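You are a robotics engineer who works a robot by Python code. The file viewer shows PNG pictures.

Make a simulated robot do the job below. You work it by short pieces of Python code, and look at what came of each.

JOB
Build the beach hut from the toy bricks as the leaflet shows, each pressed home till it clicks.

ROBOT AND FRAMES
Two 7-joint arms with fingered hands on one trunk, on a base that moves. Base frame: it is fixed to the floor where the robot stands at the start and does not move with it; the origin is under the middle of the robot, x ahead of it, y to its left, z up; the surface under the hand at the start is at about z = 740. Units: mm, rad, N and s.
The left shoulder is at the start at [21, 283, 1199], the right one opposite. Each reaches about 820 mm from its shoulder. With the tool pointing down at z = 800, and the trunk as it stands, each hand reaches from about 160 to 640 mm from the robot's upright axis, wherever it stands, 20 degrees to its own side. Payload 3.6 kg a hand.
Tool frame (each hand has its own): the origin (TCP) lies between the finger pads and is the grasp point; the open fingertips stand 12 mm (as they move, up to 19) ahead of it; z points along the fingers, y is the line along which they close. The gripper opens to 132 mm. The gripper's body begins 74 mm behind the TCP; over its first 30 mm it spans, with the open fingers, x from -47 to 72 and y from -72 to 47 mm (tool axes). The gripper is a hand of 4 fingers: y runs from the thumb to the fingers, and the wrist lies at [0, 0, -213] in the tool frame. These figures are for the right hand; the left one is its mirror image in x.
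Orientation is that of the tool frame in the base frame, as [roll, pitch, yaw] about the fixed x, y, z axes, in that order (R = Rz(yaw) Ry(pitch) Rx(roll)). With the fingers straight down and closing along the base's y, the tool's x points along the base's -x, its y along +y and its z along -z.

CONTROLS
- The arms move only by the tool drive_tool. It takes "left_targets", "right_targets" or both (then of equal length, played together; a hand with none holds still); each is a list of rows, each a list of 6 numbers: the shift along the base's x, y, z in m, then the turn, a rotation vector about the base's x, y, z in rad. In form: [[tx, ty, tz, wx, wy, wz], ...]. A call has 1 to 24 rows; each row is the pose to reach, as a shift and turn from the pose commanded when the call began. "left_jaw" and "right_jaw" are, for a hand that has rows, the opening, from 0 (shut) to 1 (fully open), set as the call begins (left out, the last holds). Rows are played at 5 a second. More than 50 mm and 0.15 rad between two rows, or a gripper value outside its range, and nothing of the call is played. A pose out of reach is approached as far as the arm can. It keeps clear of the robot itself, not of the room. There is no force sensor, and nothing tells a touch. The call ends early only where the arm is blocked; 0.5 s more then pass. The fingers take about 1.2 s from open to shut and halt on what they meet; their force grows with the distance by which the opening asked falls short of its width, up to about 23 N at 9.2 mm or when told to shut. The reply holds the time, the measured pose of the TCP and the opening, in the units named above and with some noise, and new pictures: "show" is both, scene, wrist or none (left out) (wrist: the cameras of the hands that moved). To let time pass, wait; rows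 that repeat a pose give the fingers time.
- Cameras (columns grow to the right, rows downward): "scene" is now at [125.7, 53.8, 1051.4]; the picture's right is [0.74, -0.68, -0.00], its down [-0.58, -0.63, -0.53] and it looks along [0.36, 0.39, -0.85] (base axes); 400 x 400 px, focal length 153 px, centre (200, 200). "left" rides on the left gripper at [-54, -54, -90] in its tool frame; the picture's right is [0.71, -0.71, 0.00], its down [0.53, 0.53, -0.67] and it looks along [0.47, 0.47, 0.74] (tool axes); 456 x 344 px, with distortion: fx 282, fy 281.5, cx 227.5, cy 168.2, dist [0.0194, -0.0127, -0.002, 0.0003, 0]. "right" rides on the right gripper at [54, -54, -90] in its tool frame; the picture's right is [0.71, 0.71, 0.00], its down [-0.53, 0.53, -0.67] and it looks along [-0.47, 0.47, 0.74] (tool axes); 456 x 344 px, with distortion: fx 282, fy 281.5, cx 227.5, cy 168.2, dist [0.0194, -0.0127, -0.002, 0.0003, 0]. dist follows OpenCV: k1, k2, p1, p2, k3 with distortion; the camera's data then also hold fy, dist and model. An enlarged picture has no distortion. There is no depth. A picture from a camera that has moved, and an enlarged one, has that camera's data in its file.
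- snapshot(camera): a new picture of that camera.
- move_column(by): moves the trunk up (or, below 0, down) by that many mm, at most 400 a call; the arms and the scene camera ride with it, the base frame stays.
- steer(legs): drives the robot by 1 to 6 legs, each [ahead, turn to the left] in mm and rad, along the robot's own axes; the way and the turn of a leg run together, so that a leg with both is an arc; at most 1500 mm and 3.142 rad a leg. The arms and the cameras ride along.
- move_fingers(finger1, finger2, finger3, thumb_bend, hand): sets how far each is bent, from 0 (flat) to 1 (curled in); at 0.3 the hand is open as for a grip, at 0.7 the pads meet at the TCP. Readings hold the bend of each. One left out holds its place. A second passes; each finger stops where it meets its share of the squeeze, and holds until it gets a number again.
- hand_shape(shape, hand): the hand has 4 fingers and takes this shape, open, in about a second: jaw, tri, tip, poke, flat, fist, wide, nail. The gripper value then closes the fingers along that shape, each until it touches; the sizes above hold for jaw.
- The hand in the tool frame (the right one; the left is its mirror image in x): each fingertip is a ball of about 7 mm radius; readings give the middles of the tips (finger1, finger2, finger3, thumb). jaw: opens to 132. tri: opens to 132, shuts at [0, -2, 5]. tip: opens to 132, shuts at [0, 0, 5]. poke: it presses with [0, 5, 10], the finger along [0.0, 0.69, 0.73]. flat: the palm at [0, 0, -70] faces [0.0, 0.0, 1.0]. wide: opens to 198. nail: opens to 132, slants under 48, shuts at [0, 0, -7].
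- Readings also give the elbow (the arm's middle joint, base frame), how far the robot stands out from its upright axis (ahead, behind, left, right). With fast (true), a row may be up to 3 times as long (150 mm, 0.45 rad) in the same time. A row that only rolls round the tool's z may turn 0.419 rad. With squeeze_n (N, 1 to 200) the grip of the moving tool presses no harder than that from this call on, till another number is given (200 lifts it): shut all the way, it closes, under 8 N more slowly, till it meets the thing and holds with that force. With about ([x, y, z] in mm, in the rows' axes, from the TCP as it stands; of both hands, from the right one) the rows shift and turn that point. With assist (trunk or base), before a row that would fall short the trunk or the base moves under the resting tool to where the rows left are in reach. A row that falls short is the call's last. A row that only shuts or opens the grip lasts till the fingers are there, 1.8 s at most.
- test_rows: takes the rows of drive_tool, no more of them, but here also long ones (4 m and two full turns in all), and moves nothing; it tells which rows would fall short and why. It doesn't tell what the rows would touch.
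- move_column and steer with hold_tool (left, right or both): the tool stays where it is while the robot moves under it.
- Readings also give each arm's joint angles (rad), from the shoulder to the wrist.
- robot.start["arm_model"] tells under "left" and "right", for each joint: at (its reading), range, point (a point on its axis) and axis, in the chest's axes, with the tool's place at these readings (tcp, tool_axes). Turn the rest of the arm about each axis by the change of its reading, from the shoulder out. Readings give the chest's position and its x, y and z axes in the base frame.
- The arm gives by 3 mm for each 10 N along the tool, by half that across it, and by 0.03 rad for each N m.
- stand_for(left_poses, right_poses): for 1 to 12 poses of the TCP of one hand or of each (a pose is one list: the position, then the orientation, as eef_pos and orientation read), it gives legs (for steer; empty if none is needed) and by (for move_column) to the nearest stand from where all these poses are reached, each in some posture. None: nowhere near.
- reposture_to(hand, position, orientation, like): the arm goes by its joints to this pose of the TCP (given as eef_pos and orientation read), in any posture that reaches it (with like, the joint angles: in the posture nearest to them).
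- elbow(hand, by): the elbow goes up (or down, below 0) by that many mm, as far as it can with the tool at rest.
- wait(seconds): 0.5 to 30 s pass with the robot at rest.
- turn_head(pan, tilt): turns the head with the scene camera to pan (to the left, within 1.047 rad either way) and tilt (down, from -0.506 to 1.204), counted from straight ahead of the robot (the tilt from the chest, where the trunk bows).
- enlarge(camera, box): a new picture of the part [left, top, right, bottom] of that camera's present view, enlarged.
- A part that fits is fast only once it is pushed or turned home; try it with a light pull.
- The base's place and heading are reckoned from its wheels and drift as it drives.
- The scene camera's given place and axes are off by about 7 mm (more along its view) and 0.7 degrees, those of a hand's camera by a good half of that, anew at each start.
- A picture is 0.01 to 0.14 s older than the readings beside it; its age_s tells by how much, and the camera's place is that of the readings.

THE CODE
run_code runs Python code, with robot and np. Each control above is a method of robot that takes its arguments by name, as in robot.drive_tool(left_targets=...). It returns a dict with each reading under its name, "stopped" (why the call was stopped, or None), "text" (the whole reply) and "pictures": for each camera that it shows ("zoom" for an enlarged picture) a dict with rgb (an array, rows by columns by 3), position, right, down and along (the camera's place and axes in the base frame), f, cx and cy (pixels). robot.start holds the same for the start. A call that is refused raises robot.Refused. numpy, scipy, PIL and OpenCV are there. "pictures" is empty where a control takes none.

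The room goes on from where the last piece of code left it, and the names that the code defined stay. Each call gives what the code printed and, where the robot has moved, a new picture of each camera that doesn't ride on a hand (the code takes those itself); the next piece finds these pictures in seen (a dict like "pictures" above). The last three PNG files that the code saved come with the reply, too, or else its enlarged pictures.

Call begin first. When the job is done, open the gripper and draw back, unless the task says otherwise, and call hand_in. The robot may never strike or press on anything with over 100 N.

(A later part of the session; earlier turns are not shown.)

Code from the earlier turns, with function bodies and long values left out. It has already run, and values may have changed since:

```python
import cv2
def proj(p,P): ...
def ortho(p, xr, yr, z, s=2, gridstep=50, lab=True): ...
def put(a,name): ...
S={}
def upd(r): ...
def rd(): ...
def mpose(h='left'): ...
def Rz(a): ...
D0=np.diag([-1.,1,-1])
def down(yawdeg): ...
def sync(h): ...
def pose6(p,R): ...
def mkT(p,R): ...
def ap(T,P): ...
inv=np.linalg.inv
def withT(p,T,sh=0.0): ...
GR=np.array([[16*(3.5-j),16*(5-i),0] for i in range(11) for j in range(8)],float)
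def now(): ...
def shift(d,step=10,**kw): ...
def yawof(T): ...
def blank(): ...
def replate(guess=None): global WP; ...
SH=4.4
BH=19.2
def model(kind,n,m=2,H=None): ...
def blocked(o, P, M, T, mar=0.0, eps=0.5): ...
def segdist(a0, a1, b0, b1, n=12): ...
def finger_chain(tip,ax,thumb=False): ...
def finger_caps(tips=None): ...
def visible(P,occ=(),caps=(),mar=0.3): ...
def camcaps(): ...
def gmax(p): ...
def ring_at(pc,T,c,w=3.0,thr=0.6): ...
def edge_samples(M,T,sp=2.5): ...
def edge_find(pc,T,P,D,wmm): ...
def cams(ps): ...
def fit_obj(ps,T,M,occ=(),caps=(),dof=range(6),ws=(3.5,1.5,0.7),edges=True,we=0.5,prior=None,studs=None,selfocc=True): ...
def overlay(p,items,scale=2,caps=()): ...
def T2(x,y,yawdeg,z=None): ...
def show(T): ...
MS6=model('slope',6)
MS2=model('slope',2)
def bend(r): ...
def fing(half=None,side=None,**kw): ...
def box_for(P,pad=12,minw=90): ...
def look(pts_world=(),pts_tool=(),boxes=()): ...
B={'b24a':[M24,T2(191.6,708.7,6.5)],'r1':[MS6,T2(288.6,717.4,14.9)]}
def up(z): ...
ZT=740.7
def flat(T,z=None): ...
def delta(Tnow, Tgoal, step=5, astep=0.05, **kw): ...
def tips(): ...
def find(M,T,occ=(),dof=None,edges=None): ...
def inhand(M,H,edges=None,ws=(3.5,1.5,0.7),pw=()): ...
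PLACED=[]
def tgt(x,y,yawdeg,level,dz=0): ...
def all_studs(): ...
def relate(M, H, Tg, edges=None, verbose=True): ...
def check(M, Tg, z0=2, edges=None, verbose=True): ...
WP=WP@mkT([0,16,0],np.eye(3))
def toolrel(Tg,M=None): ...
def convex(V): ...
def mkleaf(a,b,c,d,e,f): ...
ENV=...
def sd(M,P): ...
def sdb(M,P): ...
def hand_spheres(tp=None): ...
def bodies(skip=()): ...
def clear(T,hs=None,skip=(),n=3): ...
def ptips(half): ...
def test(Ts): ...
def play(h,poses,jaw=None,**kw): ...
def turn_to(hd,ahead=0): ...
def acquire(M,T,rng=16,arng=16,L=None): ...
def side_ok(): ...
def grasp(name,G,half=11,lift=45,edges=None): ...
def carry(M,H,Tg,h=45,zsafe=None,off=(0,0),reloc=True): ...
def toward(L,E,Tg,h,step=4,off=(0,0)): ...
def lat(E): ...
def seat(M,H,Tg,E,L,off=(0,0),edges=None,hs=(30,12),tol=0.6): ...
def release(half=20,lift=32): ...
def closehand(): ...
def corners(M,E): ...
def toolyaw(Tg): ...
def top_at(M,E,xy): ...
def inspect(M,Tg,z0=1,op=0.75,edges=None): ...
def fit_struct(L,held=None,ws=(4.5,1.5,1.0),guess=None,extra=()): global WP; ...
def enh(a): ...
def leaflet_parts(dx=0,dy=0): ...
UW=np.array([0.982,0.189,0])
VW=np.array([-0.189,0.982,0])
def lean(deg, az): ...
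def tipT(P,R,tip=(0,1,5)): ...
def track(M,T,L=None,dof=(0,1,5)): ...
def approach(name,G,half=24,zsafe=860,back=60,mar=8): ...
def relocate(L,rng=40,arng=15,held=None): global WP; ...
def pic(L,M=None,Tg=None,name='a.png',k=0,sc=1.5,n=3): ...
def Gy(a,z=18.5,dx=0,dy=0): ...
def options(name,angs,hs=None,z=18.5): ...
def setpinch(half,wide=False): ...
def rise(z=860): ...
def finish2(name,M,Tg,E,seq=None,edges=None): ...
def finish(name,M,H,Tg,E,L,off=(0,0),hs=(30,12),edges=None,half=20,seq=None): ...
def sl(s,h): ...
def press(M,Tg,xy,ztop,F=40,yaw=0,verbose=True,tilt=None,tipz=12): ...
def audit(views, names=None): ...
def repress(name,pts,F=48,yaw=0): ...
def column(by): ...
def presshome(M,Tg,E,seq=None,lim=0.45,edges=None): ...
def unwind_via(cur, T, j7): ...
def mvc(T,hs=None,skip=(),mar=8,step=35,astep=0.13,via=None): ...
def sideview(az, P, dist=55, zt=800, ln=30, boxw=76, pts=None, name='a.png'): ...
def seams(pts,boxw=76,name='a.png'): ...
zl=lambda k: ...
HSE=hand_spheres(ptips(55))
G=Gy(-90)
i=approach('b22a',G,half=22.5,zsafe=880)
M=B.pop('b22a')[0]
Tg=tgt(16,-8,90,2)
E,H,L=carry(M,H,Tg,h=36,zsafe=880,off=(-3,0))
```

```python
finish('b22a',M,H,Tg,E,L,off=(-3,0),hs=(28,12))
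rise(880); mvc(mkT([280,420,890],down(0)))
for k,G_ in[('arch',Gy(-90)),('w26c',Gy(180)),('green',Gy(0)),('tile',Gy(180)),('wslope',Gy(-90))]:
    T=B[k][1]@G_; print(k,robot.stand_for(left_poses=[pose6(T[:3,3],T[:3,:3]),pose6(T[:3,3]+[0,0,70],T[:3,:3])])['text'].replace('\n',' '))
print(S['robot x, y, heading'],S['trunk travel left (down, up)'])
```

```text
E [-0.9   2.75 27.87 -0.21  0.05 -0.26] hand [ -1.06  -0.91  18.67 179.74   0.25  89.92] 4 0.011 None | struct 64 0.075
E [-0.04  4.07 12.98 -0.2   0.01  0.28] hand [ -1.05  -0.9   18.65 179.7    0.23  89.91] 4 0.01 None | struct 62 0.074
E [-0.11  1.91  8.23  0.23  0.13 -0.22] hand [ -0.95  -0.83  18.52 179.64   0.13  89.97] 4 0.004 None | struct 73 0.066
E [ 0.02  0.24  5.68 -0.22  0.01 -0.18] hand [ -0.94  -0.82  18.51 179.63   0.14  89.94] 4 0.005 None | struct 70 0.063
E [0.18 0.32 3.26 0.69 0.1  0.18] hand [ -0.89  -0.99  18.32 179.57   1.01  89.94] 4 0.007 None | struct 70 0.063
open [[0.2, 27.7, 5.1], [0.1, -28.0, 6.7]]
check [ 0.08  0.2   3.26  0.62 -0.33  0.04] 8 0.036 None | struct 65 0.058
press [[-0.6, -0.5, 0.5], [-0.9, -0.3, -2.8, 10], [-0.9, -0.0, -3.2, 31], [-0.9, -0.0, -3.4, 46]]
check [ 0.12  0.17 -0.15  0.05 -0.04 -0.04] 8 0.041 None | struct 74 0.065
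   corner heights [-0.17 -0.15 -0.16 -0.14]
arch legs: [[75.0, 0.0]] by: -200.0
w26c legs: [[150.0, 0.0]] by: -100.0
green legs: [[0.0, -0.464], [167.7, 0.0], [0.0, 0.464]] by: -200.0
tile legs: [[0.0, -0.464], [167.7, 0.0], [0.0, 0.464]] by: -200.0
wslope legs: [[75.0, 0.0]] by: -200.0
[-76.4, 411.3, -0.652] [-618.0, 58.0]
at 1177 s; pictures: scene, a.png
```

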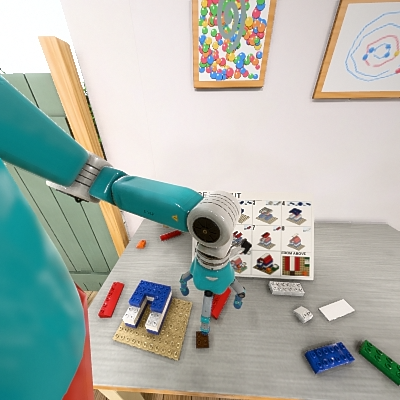

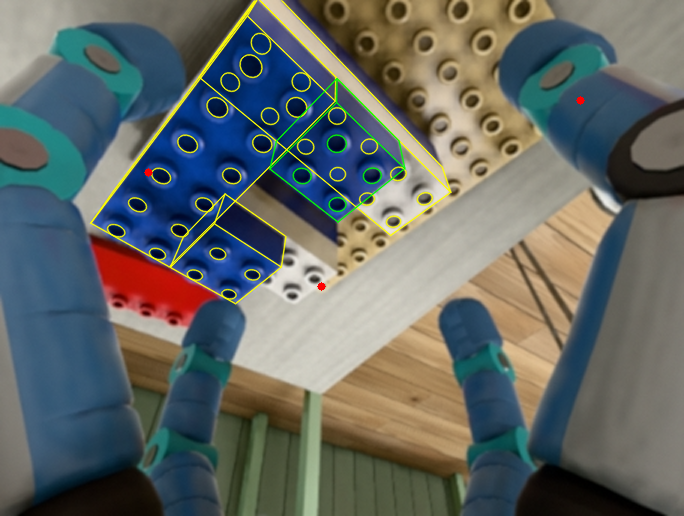

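```python
def drive(d):
    r=upd(robot.steer(legs=[[float(d),0.0]])); sync('left'); sync('right'); print('base',r['robot x, y, heading'],r['left_eef_pos'])
mvc(mkT([270,470,930],down(0)))
turn_to(-0.85); drive(100)
column(-110)
options('arch',[90,-90],HSE); options('w26c',[0,180]); options('green',[0,180]); options('tile',[0,180]); options('wslope',[90,-90])
robot.turn_head(pan=0.7,tilt=0.9); blank()
```

```text
base [-78.4, 417.4, -0.85]
base [-14.5, 342.7, -0.85] [339.2, 333.5, 929.4]
chest [-13.4, 341.2, 1231.4] [339.3, 332.3, 818.0]
arch 90 yaw -156 [(10.2, 'green', 'f2'), (15.6, 'wslope', 'f3'), (38.4, 'w26c', 'f3')] every row is in reach
arch -90 yaw 25 [(14.0, 'green', 'f4'), (15.6, 'wslope', 'f1'), (38.4, 'w26c', 'f1')] every row is in reach
w26c 0 yaw 99 [(1.3, 'leaflet', 'f4'), (1.3, 'strut', 'f4'), (3.2, 'foot', 'f4')] every row is in reach
w26c 180 yaw -81 [(0.5, 'leaflet', 'f2'), (0.6, 'strut', 'f2'), (3.2, 'foot', 'f2')] every row is in reach
green 0 yaw 50 [(22.3, 'tile', 'f1'), (31.6, 'arch', 'f2'), (34.2, 'wslope', 'f1')] every row is in reach
green 180 yaw -130 [(22.3, 'tile', 'f3'), (33.0, 'arch', 'f4'), (34.2, 'wslope', 'f3')] every row is in reach
tile 0 yaw 118 [(7.9, 'wslope', 'f1'), (17.5, 'green', 'f2'), (35.1, 'foot', 'f4')] every row is in reach
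tile 180 yaw -62 [(7.9, 'wslope', 'f3'), (19.9, 'green', 'f4'), (35.6, 'foot', 'f2')] every row is in reach
wslope 90 yaw -145 [(5.7, 'arch', 'f1'), (9.1, 'w26c', 'f3'), (14.7, 'tile', 'f2')] every row is in reach
wslope -90 yaw 35 [(5.7, 'arch', 'f3'), (9.1, 'w26c', 'f1'), (19.8, 'tile', 'f4')] every row is in reach
at 1184 s; pictures: scene, z.png
```

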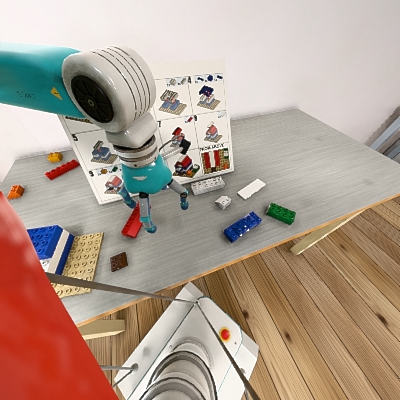

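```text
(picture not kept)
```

```python
rise(860); upd(robot.hand_shape(shape='wide',hand='left')); rd()
mvc(mkT([290,130,880],down(150))); L1=look(); print(S['left_joint angles'],S['left_elbow'])
mvc(mkT([335,195,860],down(-135+360))) if False else None
put(ortho(withT(L1['ps'][0],L1['Wc']),(230,490),(-30,270),ZT+BH+SH,3,20),'a.png')
put(overlay(L1['ps'][0],[(B[k][0],inv(L1['Wc'])@B[k][1],(0,255,0)) for k in['arch','w26c','green','tile','wslope']],2),'b.png')
```

```text
[1.201, 0.593, -1.452, 1.888, -1.908, 1.388, -2.824] [477.7, 342.1, 1161.3]
at 1194 s; pictures: scene, a.png, b.png
```

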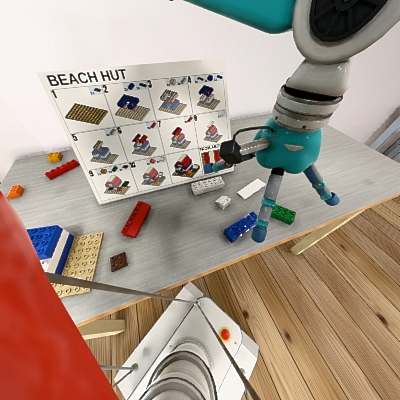

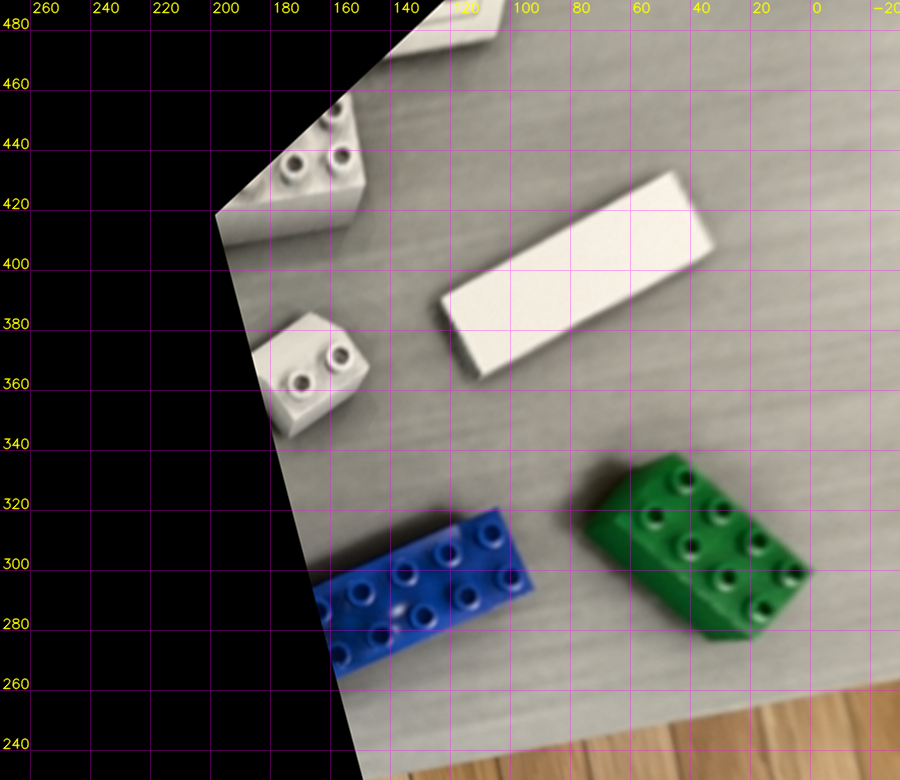

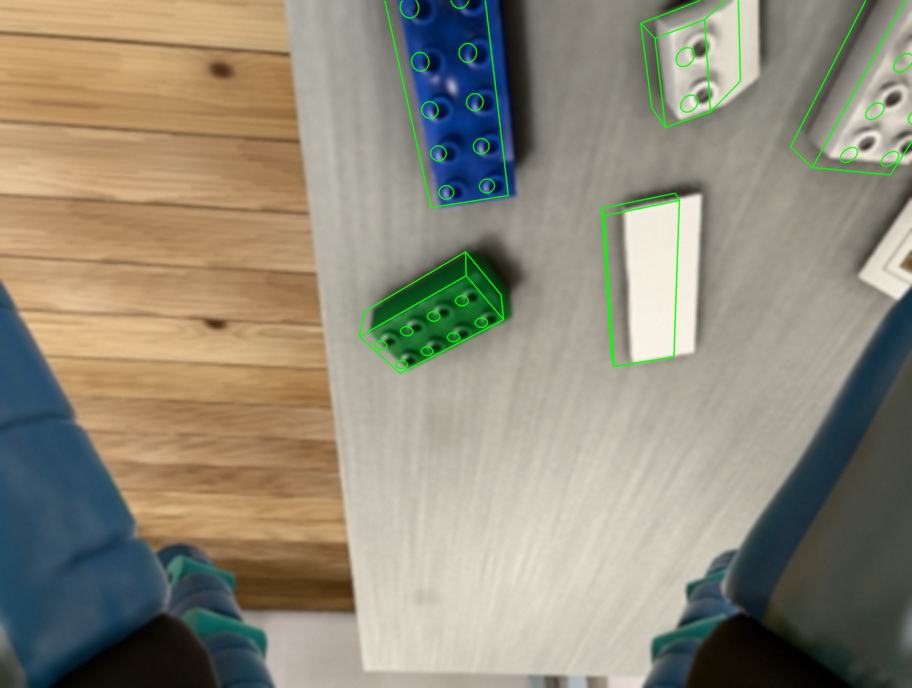

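```python
B['arch'][1]=T2(289,140.5,114.5);B['green'][1]=T2(308.5,29,50);B['wslope'][1]=T2(373.5,167.5,125);B['w26c'][1]=T2(440,196,99);B['tile'][1]=T2(409,67.6,118.5)
G=Gy(-90)
mvc(mkT([290,150,870],down(-90))); mvc(mkT([290,145,860],down(25)))
i=approach('arch',G,half=55,zsafe=850,back=50)
assert i['nr']>=14
H=grasp('arch',G,half=43); M=B.pop('arch')[0]
H,i,L=inhand(M,H); print(show(inv(H)),i,tips())
```

```text
acquire score 9.7/12 shift [-2.  0.] 0 [289.23 138.89 740.15   0.     0.   114.03] {'nr': 24, 'er': 0.024, 'ne': 0, 'ee': None}
clear [(10.0, 'green', 'f4'), (15.9, 'wslope', 'f1'), (37.6, 'w26c', 'f1')] [0.742, 0.456, -1.131, 1.777, -2.292, 1.618, 1.009] [431.3, 395.8, 1027.0]
at grasp [ 0.45  1.19 -0.1   0.04  0.08  0.08] 24 0.029
tips [[0.0, 55.7, 5.0], [-0.2, -49.3, 6.3]]
in hand [  -2.36    0.56   19.39 -179.06    0.43   89.91] {'nr': 12, 'er': 0.019, 'ne': 0, 'ee': None}
[  -2.38    0.53   19.4  -179.04    0.47   89.94] {'nr': 12, 'er': 0.014, 'ne': 0, 'ee': None} [[-104.4, -0.3, -18.1], [0.0, 55.7, 5.0], [103.8, -0.5, -17.7], [0.6, -50.9, 6.6]]
at 1215 s; pictures: scene, a.png, b.png
```

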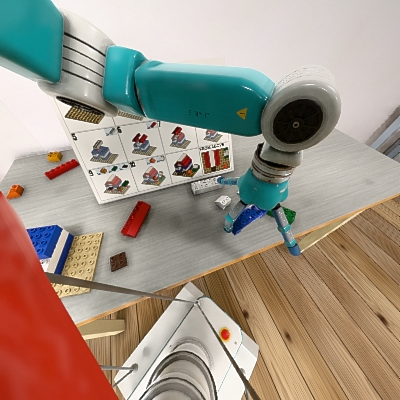

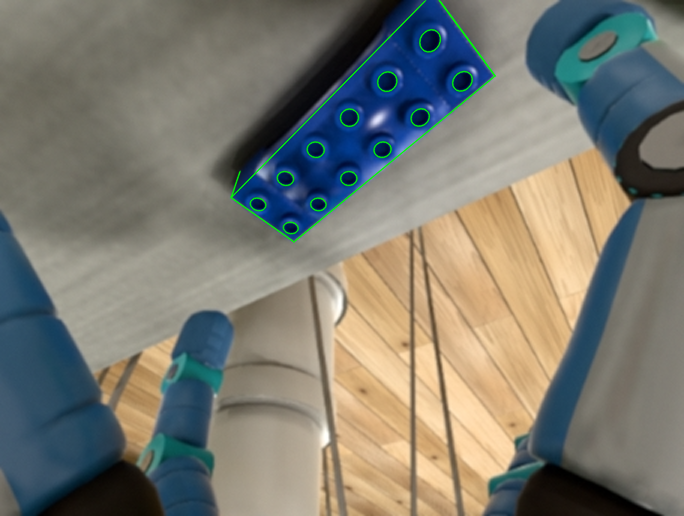

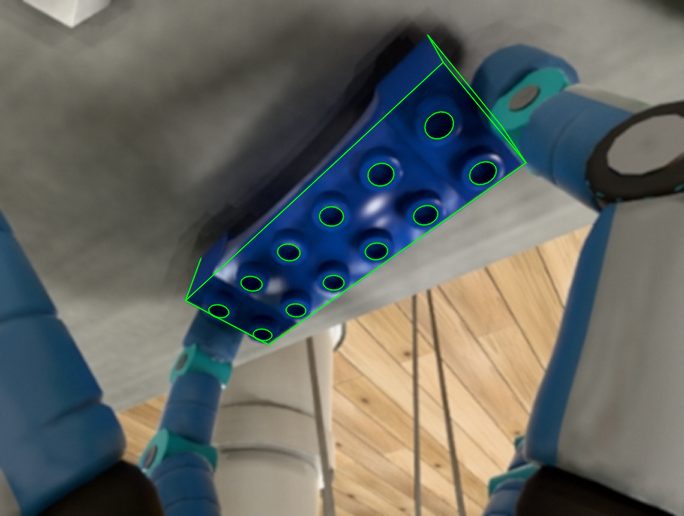

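```python
def chest_to(z):
    d=z-S['chest position'][2]
    if abs(d)>15: column(d)
mvc(mkT([320,250,830],down(0)),step=20)
chest_to(1370)
drive(-175)
print(S['left_joint angles'])
Tg=tgt(-16,24,90,2)
print(test([WP@up(70)@Tg@inv(H),WP@Tg@inv(H)]))
E,H,L=carry(M,H,Tg,h=40,zsafe=880,off=(-3,0)); print(show(WP),S['left_joint angles'])
print(clear(WP@up(3)@Tg@inv(H),hand_spheres(ptips(54))))
```

```text
chest [-14.8, 342.4, 1370.4] [320.1, 249.0, 968.1]
base [-127.7, 470.2, -0.854] [211.7, 371.6, 967.8]
[0.634, 0.805, -1.154, 2.162, -2.262, 1.58, 0.654]
every row is in reach
relocate [(22.8, -1.0, -2.0, 0.0), (16.2, 15.0, -2.0, 0.0), (16.1, -1.0, 14.0, 0.0)]
E [ 2.24  1.99 39.68 -0.25 -0.09 -0.19] hand [  -2.21    0.65   19.48 -179.15    0.33   89.86] 12 0.022 None | struct 47 0.082
[265.76 565.39 750.41   0.04   0.04   1.01] [-0.161, 1.108, -0.902, 2.093, -2.649, 1.075, 0.262]
[(12.6, 'b22b', 'f2'), (12.7, 'w26a', 'f2'), (15.6, 'b22a', 'f4')]
at 1225 s; pictures: scene, c.png
```

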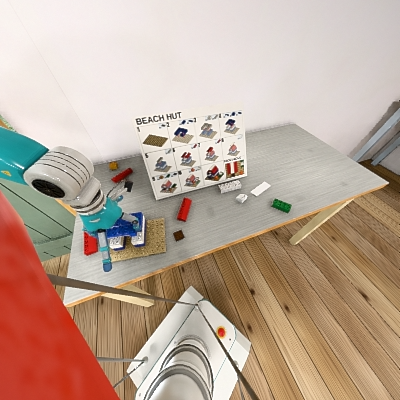

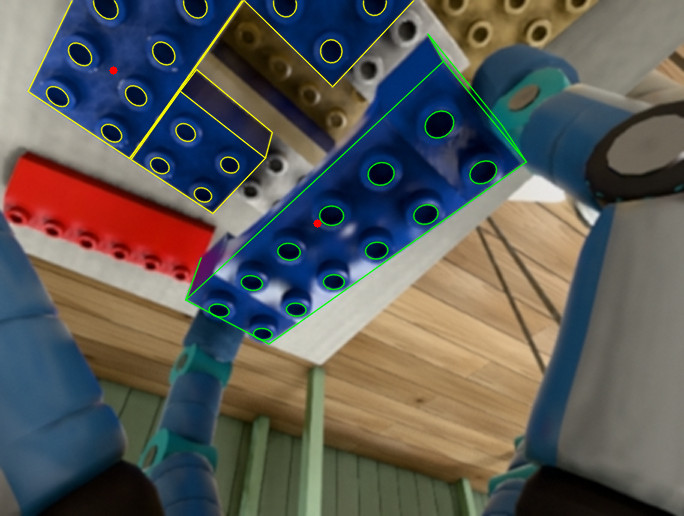

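```python
finish('arch',M,H,Tg,E,L,off=(-3,0),hs=(28,12),half=53.5,seq=[(0,0,42),(-30,0,34),(30,0,34)])
```

```text
E [ 0.31  2.25 28.17 -0.2   0.34  0.26] hand [  -2.21    0.65   19.48 -179.15    0.36   89.87] 12 0.022 None | struct 31 0.125
E [ 0.8   4.91 11.19 -0.38 -0.56 -0.33] hand [  -2.2     0.65   19.48 -179.13    0.25   89.91] 12 0.023 None | struct 24 0.151
E [-0.79  1.05  8.76  0.21  0.53  0.25] hand [  -2.19    0.65   19.48 -179.14    0.28   89.9 ] 12 0.025 None | struct 41 0.166
E [ 0.11 -0.16  6.09  0.25 -0.04 -0.14] hand [  -2.2     0.61   19.5  -179.11    0.35   89.87] 12 0.023 None | struct 42 0.123
E [-1.53  0.06  4.36  0.22 -0.04 -0.19] hand [  -2.18    0.63   19.49 -179.12    0.28   89.91] 12 0.022 None | struct 37 0.04
E [ 0.07  0.03  3.59 -0.49 -0.03  0.02] hand [  -1.85    0.62   19.27 -179.02    0.05   90.04] 12 0.023 None | struct 40 0.118
open [[-0.1, 61.5, 5.2], [-0.6, -60.5, 4.7]]
check [ 0.2   0.14  3.27  0.1  -0.31 -0.04] 24 0.034 None | struct 34 0.097
press [[-0.5, -0.2, 0.8], [0.1, -0.1, -3.3, 8], [0.1, -0.1, -3.8, 28], [0.1, -0.1, -4.0, 43]]
press [[0.3, 1.0, -0.8], [0.1, 0.7, -2.1, 17], [0.1, 0.7, -2.3, 35]]
press [[-0.3, 0.9, 0.8], [-0.2, 1.3, 0.1, 19], [-0.3, 1.9, -0.5, 34]]
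check [ 0.07  0.04  0.02 -0.07 -0.16 -0.06] 24 0.034 None | struct 23 0.126
   corner heights [-0.09 -0.11  0.14  0.12]
at 1272 s; pictures: scene, a.png
```

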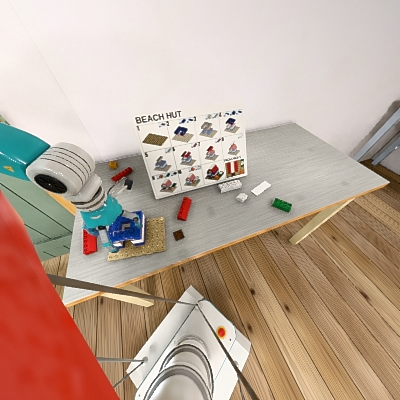

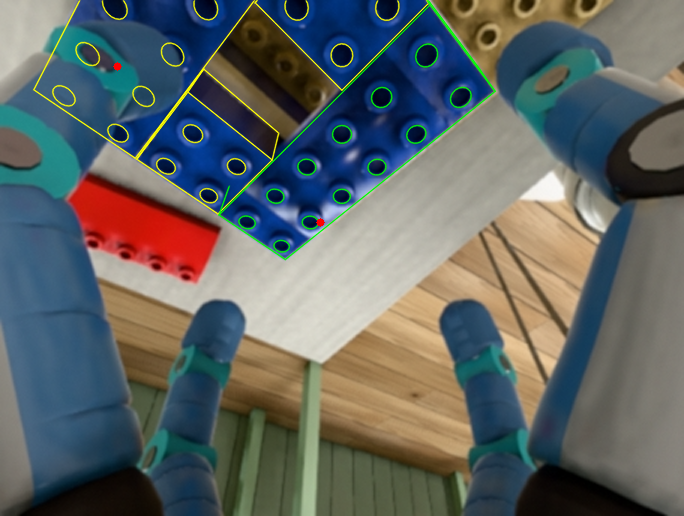

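```python
def compare(ref,names,views):
    if not side_ok() or abs(S['left_fingertips'][1][1])<100: upd(robot.hand_shape(shape='wide',hand='left')); rd()
    st=np.vstack([GR if n=='plate' else ap([p for p in PLACED if p[0]==n][0][2],[p for p in PLACED if p[0]==n][0][1]['studs']) for n in ref])
    for yw,dx,dy,dz in views:
        mvc(WP@mkT([dx,dy,dz],down(yw)))
        L=look(boxes=[[70,0,270,150],[186,0,386,150],[70,100,270,250],[186,100,386,250]]); Ts,j=fit_struct(L)
        occ=[(m,Ts@t) for n,m,t in PLACED]
        Ts,j=fit_obj(L['ps'][1:],Ts,None,occ=occ,caps=L['caps'],studs=st,edges=False,ws=(1.5,1.0)); L['Ts']=Ts
        print('view',yw,j['nr'],j['er'])
        for n,m,t in PLACED:
            if n not in names: continue
            oc=[(m2,Ts@t2) for n2,m2,t2 in PLACED if n2!=n]
            Tc,i=fit_obj(L['ps'][1:],Ts@t,m,occ=oc,caps=L['caps'],edges=False,dof=[2,3,4] if m['kind']!='slope' else [2,4],ws=(2.0,1.0))
            if i['nr']>=2: print('   ',n,i['nr'],i['er'],np.round(corners(m,inv(Ts@t)@Tc)[1],2))
    return L
shift([0,0,15])
V3=[(0,20,20,85),(90,25,30,85)]
L=compare(['b22a','b22b','arch'],['b26b','b22a','b22b','arch'],V3); blank()
```

```text
view 0 29 0.032
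    b26b 14 0.022 [0.4  0.35 0.2  0.15]
    b22b 5 0.033 [0.07 0.08 0.14 0.15]
    b22a 5 0.019 [ 0.01  0.01 -0.   -0.  ]
    arch 19 0.028 [0.   0.02 0.02 0.03]
view 90 31 0.044
    b26b 17 0.029 [-0.05  0.02 -0.24 -0.16]
    b22b 6 0.029 [-0.14 -0.23 -0.08 -0.17]
    b22a 5 0.007 [-0.06 -0.03 -0.05 -0.02]
    arch 20 0.03 [ 0.05  0.06 -0.03 -0.02]
at 1279 s; pictures: scene, z.png
```

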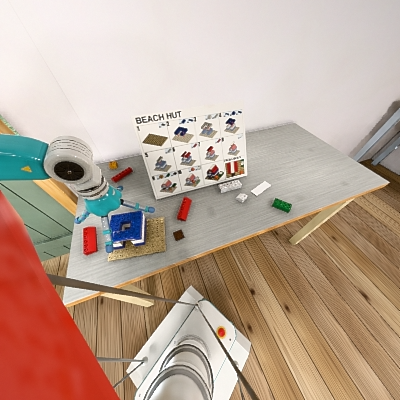

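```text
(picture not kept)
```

```python
def to_fetch(chest=1230):
    mvc(mkT([230,400,960],down(0)),via=[mkT([*mpose()[0][:2],max(mpose()[0][2],900)],mpose()[1])])
    drive(175); chest_to(chest)
to_fetch(1250)
upd(robot.hand_shape(shape='poke',hand='left')); rd()
M,T=B['w26c']; R=lean(10,191)@down(-124)
P=T[:3,3]+[0,0,27.3]
print(clear(tipT(P,R),None,['w26c','table']),test([tipT(P+[-40,0,60],R),tipT(P,R)]))
mvc(tipT(P+[-15,0,35],R),via=[mkT([340,240,850],R)],step=20); print(S['left_joint angles'],S['left_elbow'])
T,i,L=acquire(M,T); B['w26c'][1]=flat(T,ZT)
im=overlay(L['ps'][0],[(M,L['Tc'],(0,255,0))],2)
pc=cams(L['ps'][:1])[0]
for P_ in np.linspace(ENV['leaflet']['V'][0],ENV['leaflet']['V'][1],60):
    uv=proj(pc,ap(inv(L['Wc']),P_)); cv2.circle(im,tuple(int(np.clip(v,-1e4,1e4)) for v in (uv+0.5)*2),2,(255,0,0),-1)
put(im,'a.png')
```

```text
base [-5.4, 331.7, -0.857] [349.2, 266.0, 962.0]
chest [-4.8, 328.9, 1250.3] [349.7, 266.3, 839.3]
[(27.6, 'leaflet', 'f2'), (27.6, 'strut', 'f2'), (28.0, 'foot', 'f4')] every row is in reach
[0.969, 0.819, -1.515, 1.829, -2.196, 1.302, -1.529] [512.6, 421.7, 1142.1]
acquire score 9.2/12 shift [0. 0.] 0 [439.94 196.17 740.91   0.     0.    99.54] {'nr': 15, 'er': 0.059, 'ne': 0, 'ee': None}
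at 1295 s; pictures: scene, a.png
```

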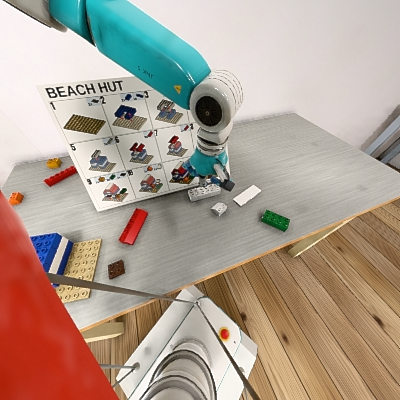

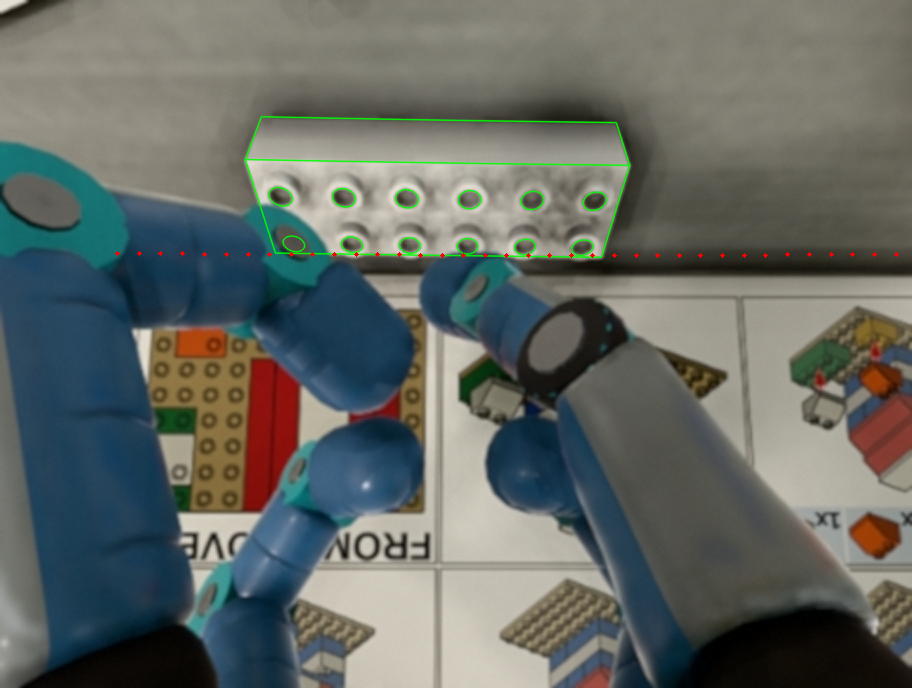

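```python
def drag(name,R,d,xy=(0,0),zt=27.3,hover=12):
    M,T=B[name]; P=ap(flat(T,ZT),[xy[0],xy[1],0])
    mvc(tipT(P+[0,0,zt+hover],R),skip=[name],mar=2,step=12)
    T1,i,L=find(M,T); 
    if i['nr']<3: T1=T
    P=ap(flat(T1),[xy[0],xy[1],0]); tp=S['left_fingertips'][3]
    delta(L['Tt'],tipT(P+[0,0,zt+5],R,tp)); T2_,i,L=find(M,T1)
    if i['nr']>=3: T1=T2_; P=ap(flat(T1),[xy[0],xy[1],0])
    delta(L['Tt'],tipT(P+[0,0,zt],R,tp),step=2); rd(); print('tip',np.round(ap(inv(T1)@mkT(*mpose()),S['left_fingertips'][3]),1))
    shift(d,step=2.5); rd(); shift([0,0,14],step=4); shift([0,0,16],step=8)
    T1,i,L=acquire(M,mkT(np.asarray(d)*0.9,np.eye(3))@T1,arng=25); B[name][1]=flat(T1,ZT)
    put(overlay(L['ps'][0],[(M,L['Tc'],(0,255,0))],1.5),'a.png')
drag('w26c',R,-22*UW+28*VW)
options('w26c',[0,180])
```

```text
tip [ 0.7 -0.8 28.1]
acquire score 9.5/12 shift [2. 3.] 0 [412.46 218.42 739.66   0.     0.    99.58] {'nr': 20, 'er': 0.044, 'ne': 0, 'ee': None}
w26c 0 yaw 100 [(12.5, 'foot', 'f4'), (14.0, 'wslope', 'f2'), (17.6, 'leaflet', 'f4')] left hand would fall short: row 1, 2 (row 1: joint 3, 7 at its end (1 is at the shoulder); short by 6.0 mm and
w26c 180 yaw -80 [(8.6, 'foot', 'f2'), (14.7, 'wslope', 'f4'), (16.8, 'leaflet', 'f2')] every row is in reach
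at 1305 s; pictures: scene, a.png
```

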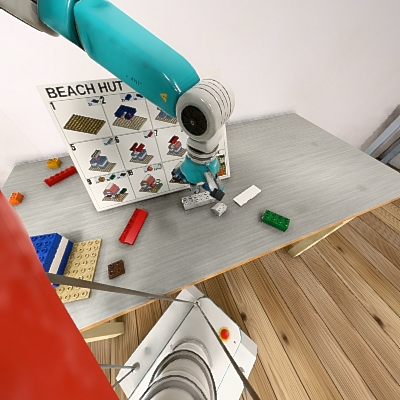

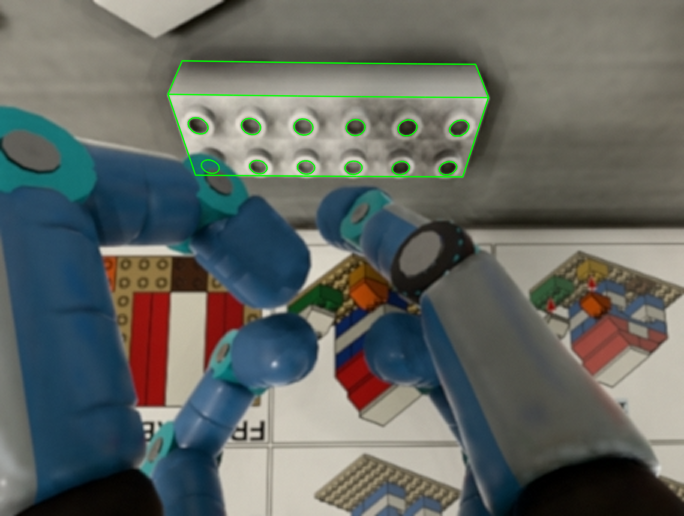

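```python
mvc(mkT([360,220,850],down(-80)),skip=['w26c'],step=20)
G=Gy(180)
i=approach('w26c',G,half=22,zsafe=850,back=50)
assert i['nr']>=14
H=grasp('w26c',G); M=B.pop('w26c')[0]
def to_place():
    c=mpose(); mvc(mkT([335,260,845],down(0)),via=[mkT([c[0][0],c[0][1],max(c[0][2],820)],c[1])],step=20)
    chest_to(1385); drive(-175)
to_place()
Tg=tgt(16,24,180,3)
print(test([WP@up(70)@Tg@inv(H),WP@Tg@inv(H)]))
E,H,L=carry(M,H,Tg,h=32,zsafe=890); print(show(WP),S['left_joint angles'])
```

```text
acquire score 10.4/12 shift [-1. -1.] 0 [413.44 217.89 740.57   0.     0.    99.62] {'nr': 22, 'er': 0.034, 'ne': 0, 'ee': None}
clear [(8.3, 'foot', 'f2'), (13.9, 'wslope', 'f4'), (15.4, 'leaflet', 'f2')] [0.796, 0.904, -1.314, 1.88, -2.117, 1.271, -0.939] [513.7, 472.6, 1123.5]
at grasp [ 0.16 -0.87  0.06  0.11  0.04  0.01] 24 0.042
tips [[-0.1, 21.7, 6.3], [0.3, -19.9, 5.1]]
in hand [  0.1    0.48  18.07 179.1    0.16  -0.  ] {'nr': 12, 'er': 0.016, 'ne': 0, 'ee': None}
chest [-5.3, 329.9, 1383.2] [332.1, 261.1, 979.9]
base [-117.1, 461.0, -0.859] [223.3, 388.4, 979.6]
every row is in reach
relocate [(22.2, 1.0, 0.0, -0.5), (19.5, -15.0, 0.0, -0.5), (17.0, 17.0, 0.0, -0.5)]
E [ 1.6  -0.3  31.43  0.32  0.13  0.18] hand [  0.19   0.49  18.13 178.88   0.06   0.01] 12 0.014 None | struct 52 0.045
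[269.7  565.44 751.42   0.06   0.01   0.77] [0.044, 1.23, -1.117, 2.053, -2.553, 0.967, 0.353]
at 1335 s; pictures: scene, a.png, b.png, c.png
```

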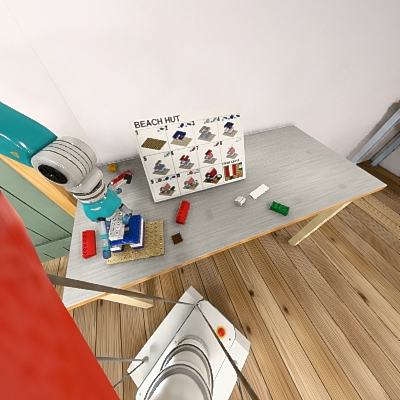

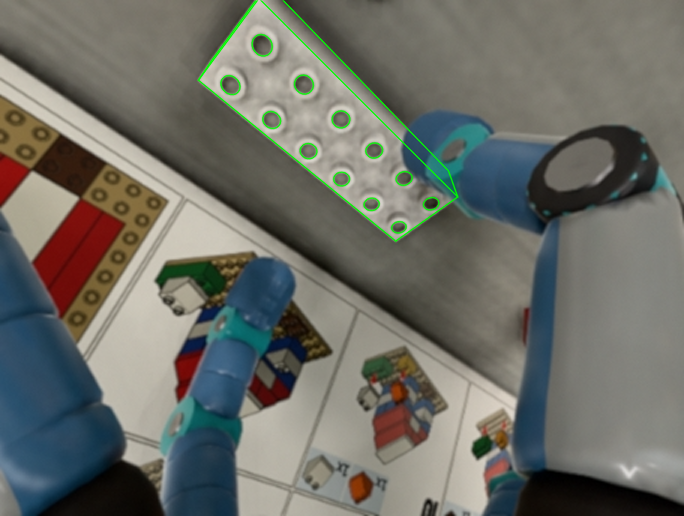

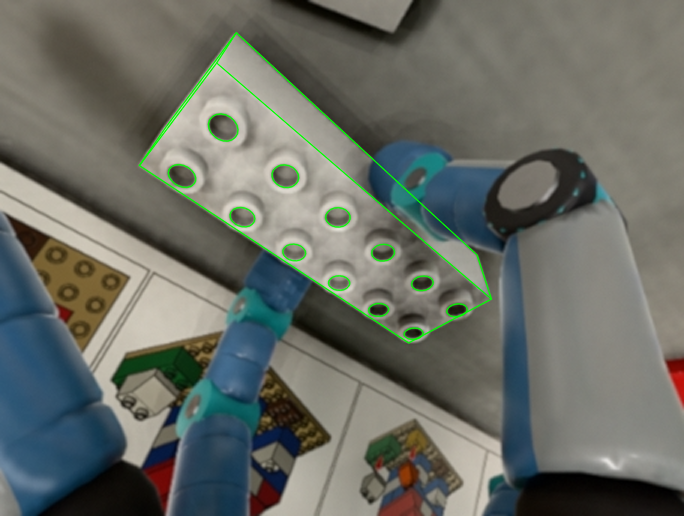

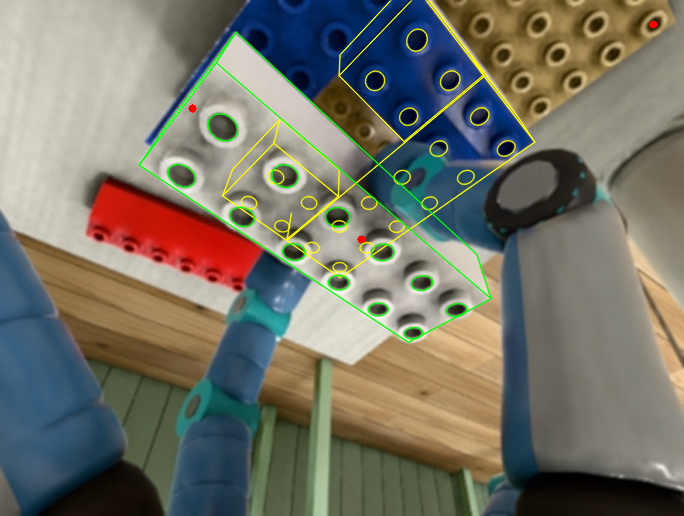

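```python
finish('w26c',M,H,Tg,E,L,hs=(12,),seq=[(12,0,49),(-27,0,46),(27,0,44)])
```

```text
E [ 0.1  -1.09 12.12 -0.24  0.18  0.22] hand [  0.19   0.49  18.14 178.86   0.08   0.01] 12 0.014 None | struct 30 0.05
E [ 0.86  0.92  8.01  0.41  0.12 -0.15] hand [  0.2    0.48  18.12 178.85   0.06   0.02] 12 0.013 None | struct 42 0.064
E [-0.25 -0.02  6.39 -0.22 -0.32 -0.16] hand [  0.18   0.5   18.15 178.87   0.08   0.01] 12 0.013 None | struct 46 0.057
E [-0.13 -1.13  4.16  0.35 -0.06 -0.17] hand [  0.18   0.8   17.83 178.36   0.27   0.04] 12 0.012 None | struct 44 0.054
E [ 0.07 -0.08  3.51  0.05  0.04 -0.01] hand [  0.23   1.34  17.57 178.63   0.24  -0.15] 12 0.014 None | struct 44 0.058
open [[0.7, 28.7, 4.3], [0.0, -28.8, 5.6]]
check [-0.03 -0.01  3.56  0.07  0.05 -0.03] 24 0.037 None | struct 53 0.059
press [[-0.2, -0.8, 1.3], [0.5, -1.4, -0.9, 14], [-0.2, -0.8, -2.7, 30], [-0.2, -0.8, -3.0, 50]]
press [[0.4, 0.3, 0.2], [1.1, -0.4, -2.3, 13], [1.1, -0.5, -2.6, 34], [1.3, 0.9, -4.5, 42], [1.3, 0.9, -4.6, 48]]
press [[1.2, -0.9, 1.5], [0.6, -0.7, 0.6, 19], [0.4, -0.7, 0.3, 39], [0.3, -0.6, 0.2, 46]]
check [-0.03  0.    0.09  0.04 -0.03  0.03] 24 0.037 None | struct 53 0.066
   corner heights [0.06 0.07 0.1  0.11]
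at 1385 s; pictures: scene, a.png
```

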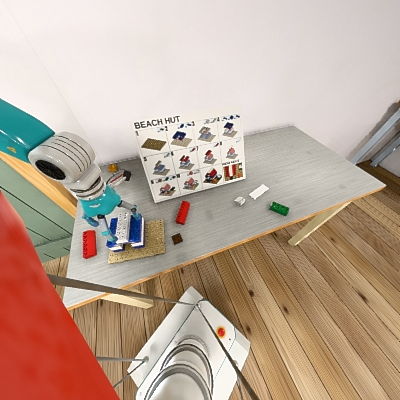

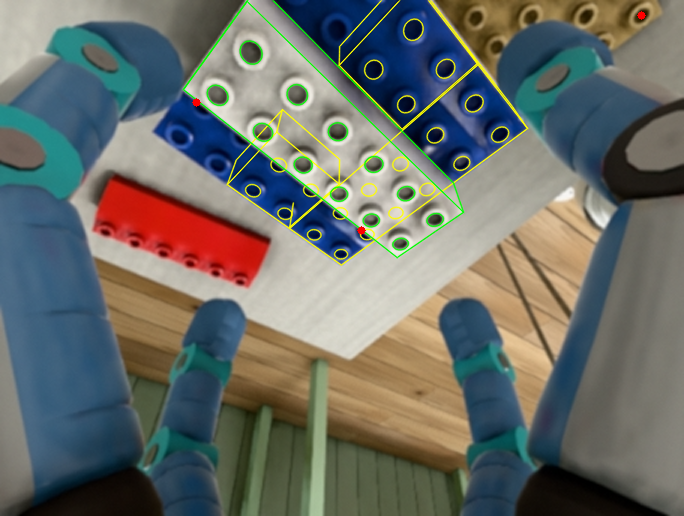

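```python
rise(900)
M,T=B['r1']
def Gs(a,z=18.0,dy=4): return mkT([0,dy,z],Rz(np.radians(a))@D0)
for k in('r1','r2'):
  for a in(90,-90):
    G_=B[k][1]@Gs(a); print(k,a,round(np.degrees(yawof(G_@mkT([0,0,0],D0)))),clear(G_,HSE,[k,'table']),test([mkT([G_[0,3],G_[1,3],900],G_[:3,:3]),G_])[:100])
```

```text
r1 90 105 [(-16.0, 'w26a', 'f3'), (-10.5, 'b26b', 'f3'), (-1.7, 'b26a', 'f3')] every row is in reach
r1 -90 -75 [(-16.0, 'w26a', 'f1'), (-10.5, 'b26b', 'f1'), (-1.7, 'b26a', 'f1')] every row is in reach
r2 90 68 [(18.1, 'brown', 'f2'), (18.4, 'foot', 'f4'), (23.9, 'leaflet', 'f4')] every row is in reach
r2 -90 -112 [(14.9, 'foot', 'f2'), (18.9, 'brown', 'f4'), (23.9, 'leaflet', 'f2')] every row is in reach
at 1386 s; pictures: scene
```

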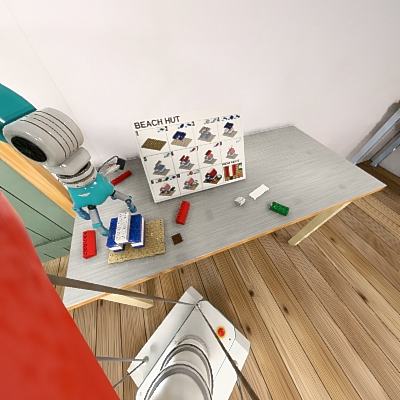

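```python
G=Gs(-90)
i=approach('r2',G,half=55,zsafe=890,back=35)
M,T=B['r2']
T,i,L=find(M,T,edges=False,dof=[0,1,2,5]); print(show(T),i)
for lip in(3.4,4.5,5.5,6.4,7.5):
    LIP=lip; Mx=model('slope',6)
    Tc,i=fit_obj(L['ps'][1:],L['Tc'],Mx,caps=L['caps'],ws=(2,1,0.7)); print(lip,show(L['Wc']@Tc),i)
LIP=5.5; Mx=model('slope',6)
put(overlay(L['ps'][1],[(Mx,L['Tc'],(0,255,0))],3),'b.png')
```

```text
pinch not settled [[-104.5, 0.2, -18.2], [0.0, 84.3, -0.4], [103.1, 0.1, -18.5], [0.4, -62.8, 5.2]]
acquire score 5.3/6 shift [-1.  4.] 1 [356.51 398.95 739.87  -0.     0.   -21.12] {'nr': 12, 'er': 0.042, 'ne': 0, 'ee': None}
clear [(7.2, 'foot', 'f2'), (13.7, 'leaflet', 'f2'), (13.7, 'strut', 'f2')] [0.663, 0.805, -1.492, 1.384, -2.124, 0.843, -1.751] [375.2, 609.9, 1212.2]
[356.48 399.   740.     0.     0.   -20.98] {'nr': 12, 'er': 0.058, 'ne': 0, 'ee': None}
3.4 [356.24 399.1  740.4    0.06  -0.02 -21.13] {'nr': 6, 'er': 0.136, 'ne': 164, 'ee': 0.173}
4.5 [356.16 399.22 740.51   0.41   0.12 -21.03] {'nr': 6, 'er': 0.147, 'ne': 164, 'ee': 0.098}
5.5 [356.82 399.29 739.67   0.2   -0.21 -21.12] {'nr': 6, 'er': 0.079, 'ne': 169, 'ee': 0.098}
6.4 [356.29 399.29 740.29   0.46   0.14 -20.97] {'nr': 6, 'er': 0.12, 'ne': 170, 'ee': 0.073}
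7.5 [356.   399.27 740.66   0.75   0.51 -20.88] {'nr': 6, 'er': 0.12, 'ne': 169, 'ee': 0.105}
at 1402 s; pictures: scene, a.png, b.png
```

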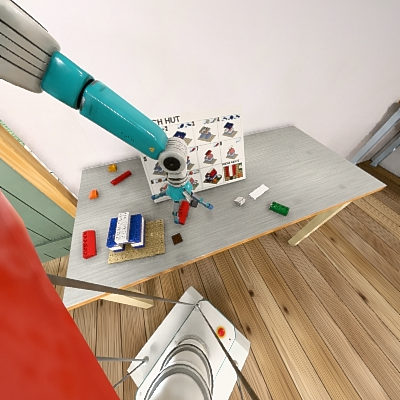

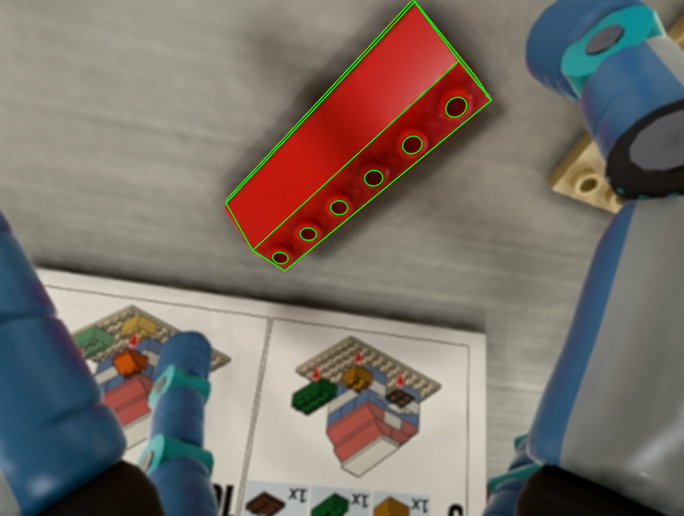

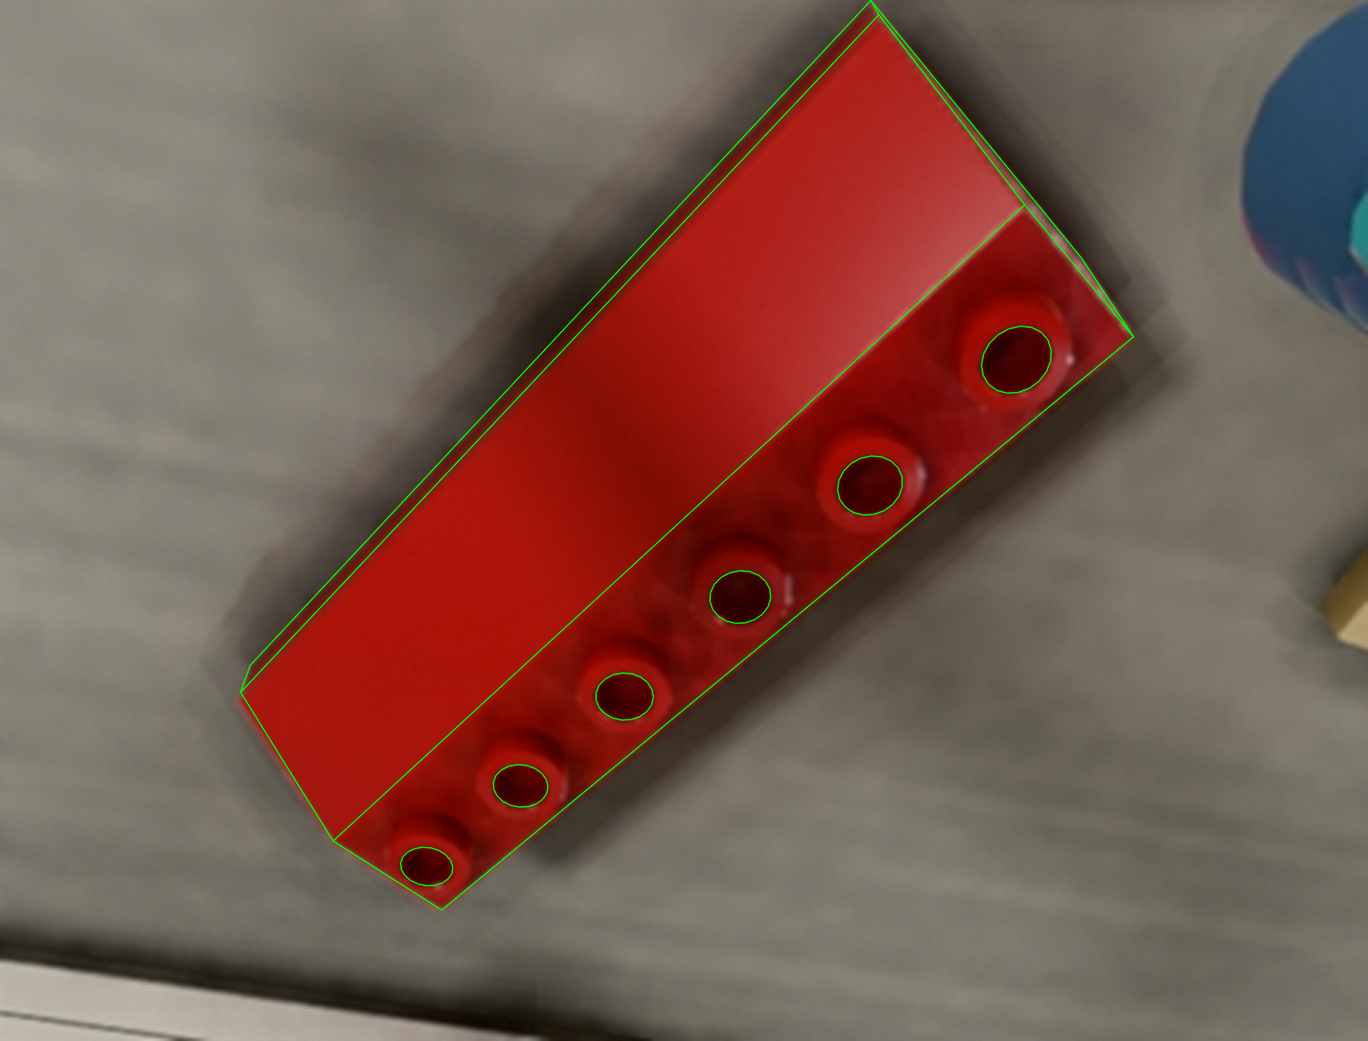

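```python
LIP=6.4; MS6.update(model('slope',6)); MS2.update(model('slope',2))
def pinch_ok(half):
    t=np.array(S['left_fingertips']); return abs(t[1,1]-half-7)<2.2 and abs(t[3,1]+half+7)<2.2 and abs(t[[1,3],2]-5).max()<1.7
def setpinch(half,wide=False):
    if wide: upd(robot.hand_shape(shape='wide',hand='left')); rd()
    for k in range(9):
        if k in(3,6): fing(half=max(half-15,10)); rd(); print('  retry',tips()[1::2])
        fing(half=half); rd()
        if pinch_ok(half): return True
    raise RuntimeError(('pinch not settled',tips()))
setpinch(55); print(tips())
H=grasp('r2',G,half=43); M=B.pop('r2')[0]
H,i,L=inhand(M,H); print(show(inv(H)),i,tips())
put(overlay(L['ps'][1],[(M,L['Tc'],(0,255,0))],2),'a.png')
```

```text
[[-104.5, 0.2, -18.2], [0.8, 62.3, 5.1], [103.1, 0.1, -18.5], [-0.2, -61.5, 5.4]]
at grasp [-0.1  -0.58  0.11  0.05 -0.08 -0.03] 12 0.095
tips [[0.8, 55.2, 6.0], [-0.1, -48.9, 5.9]]
in hand [  -2.95    3.7    18.68 -179.3    -0.46   90.05] {'nr': 6, 'er': 0.096, 'ne': 147, 'ee': 0.075}
[  -2.95    3.78   18.58 -179.35    0.33   89.98] {'nr': 6, 'er': 0.061, 'ne': 147, 'ee': 0.047} [[-104.5, 0.2, -18.2], [0.8, 55.2, 6.0], [103.1, 0.1, -18.5], [-0.1, -48.9, 5.9]]
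at 1412 s; pictures: scene, b.png, a.png
```

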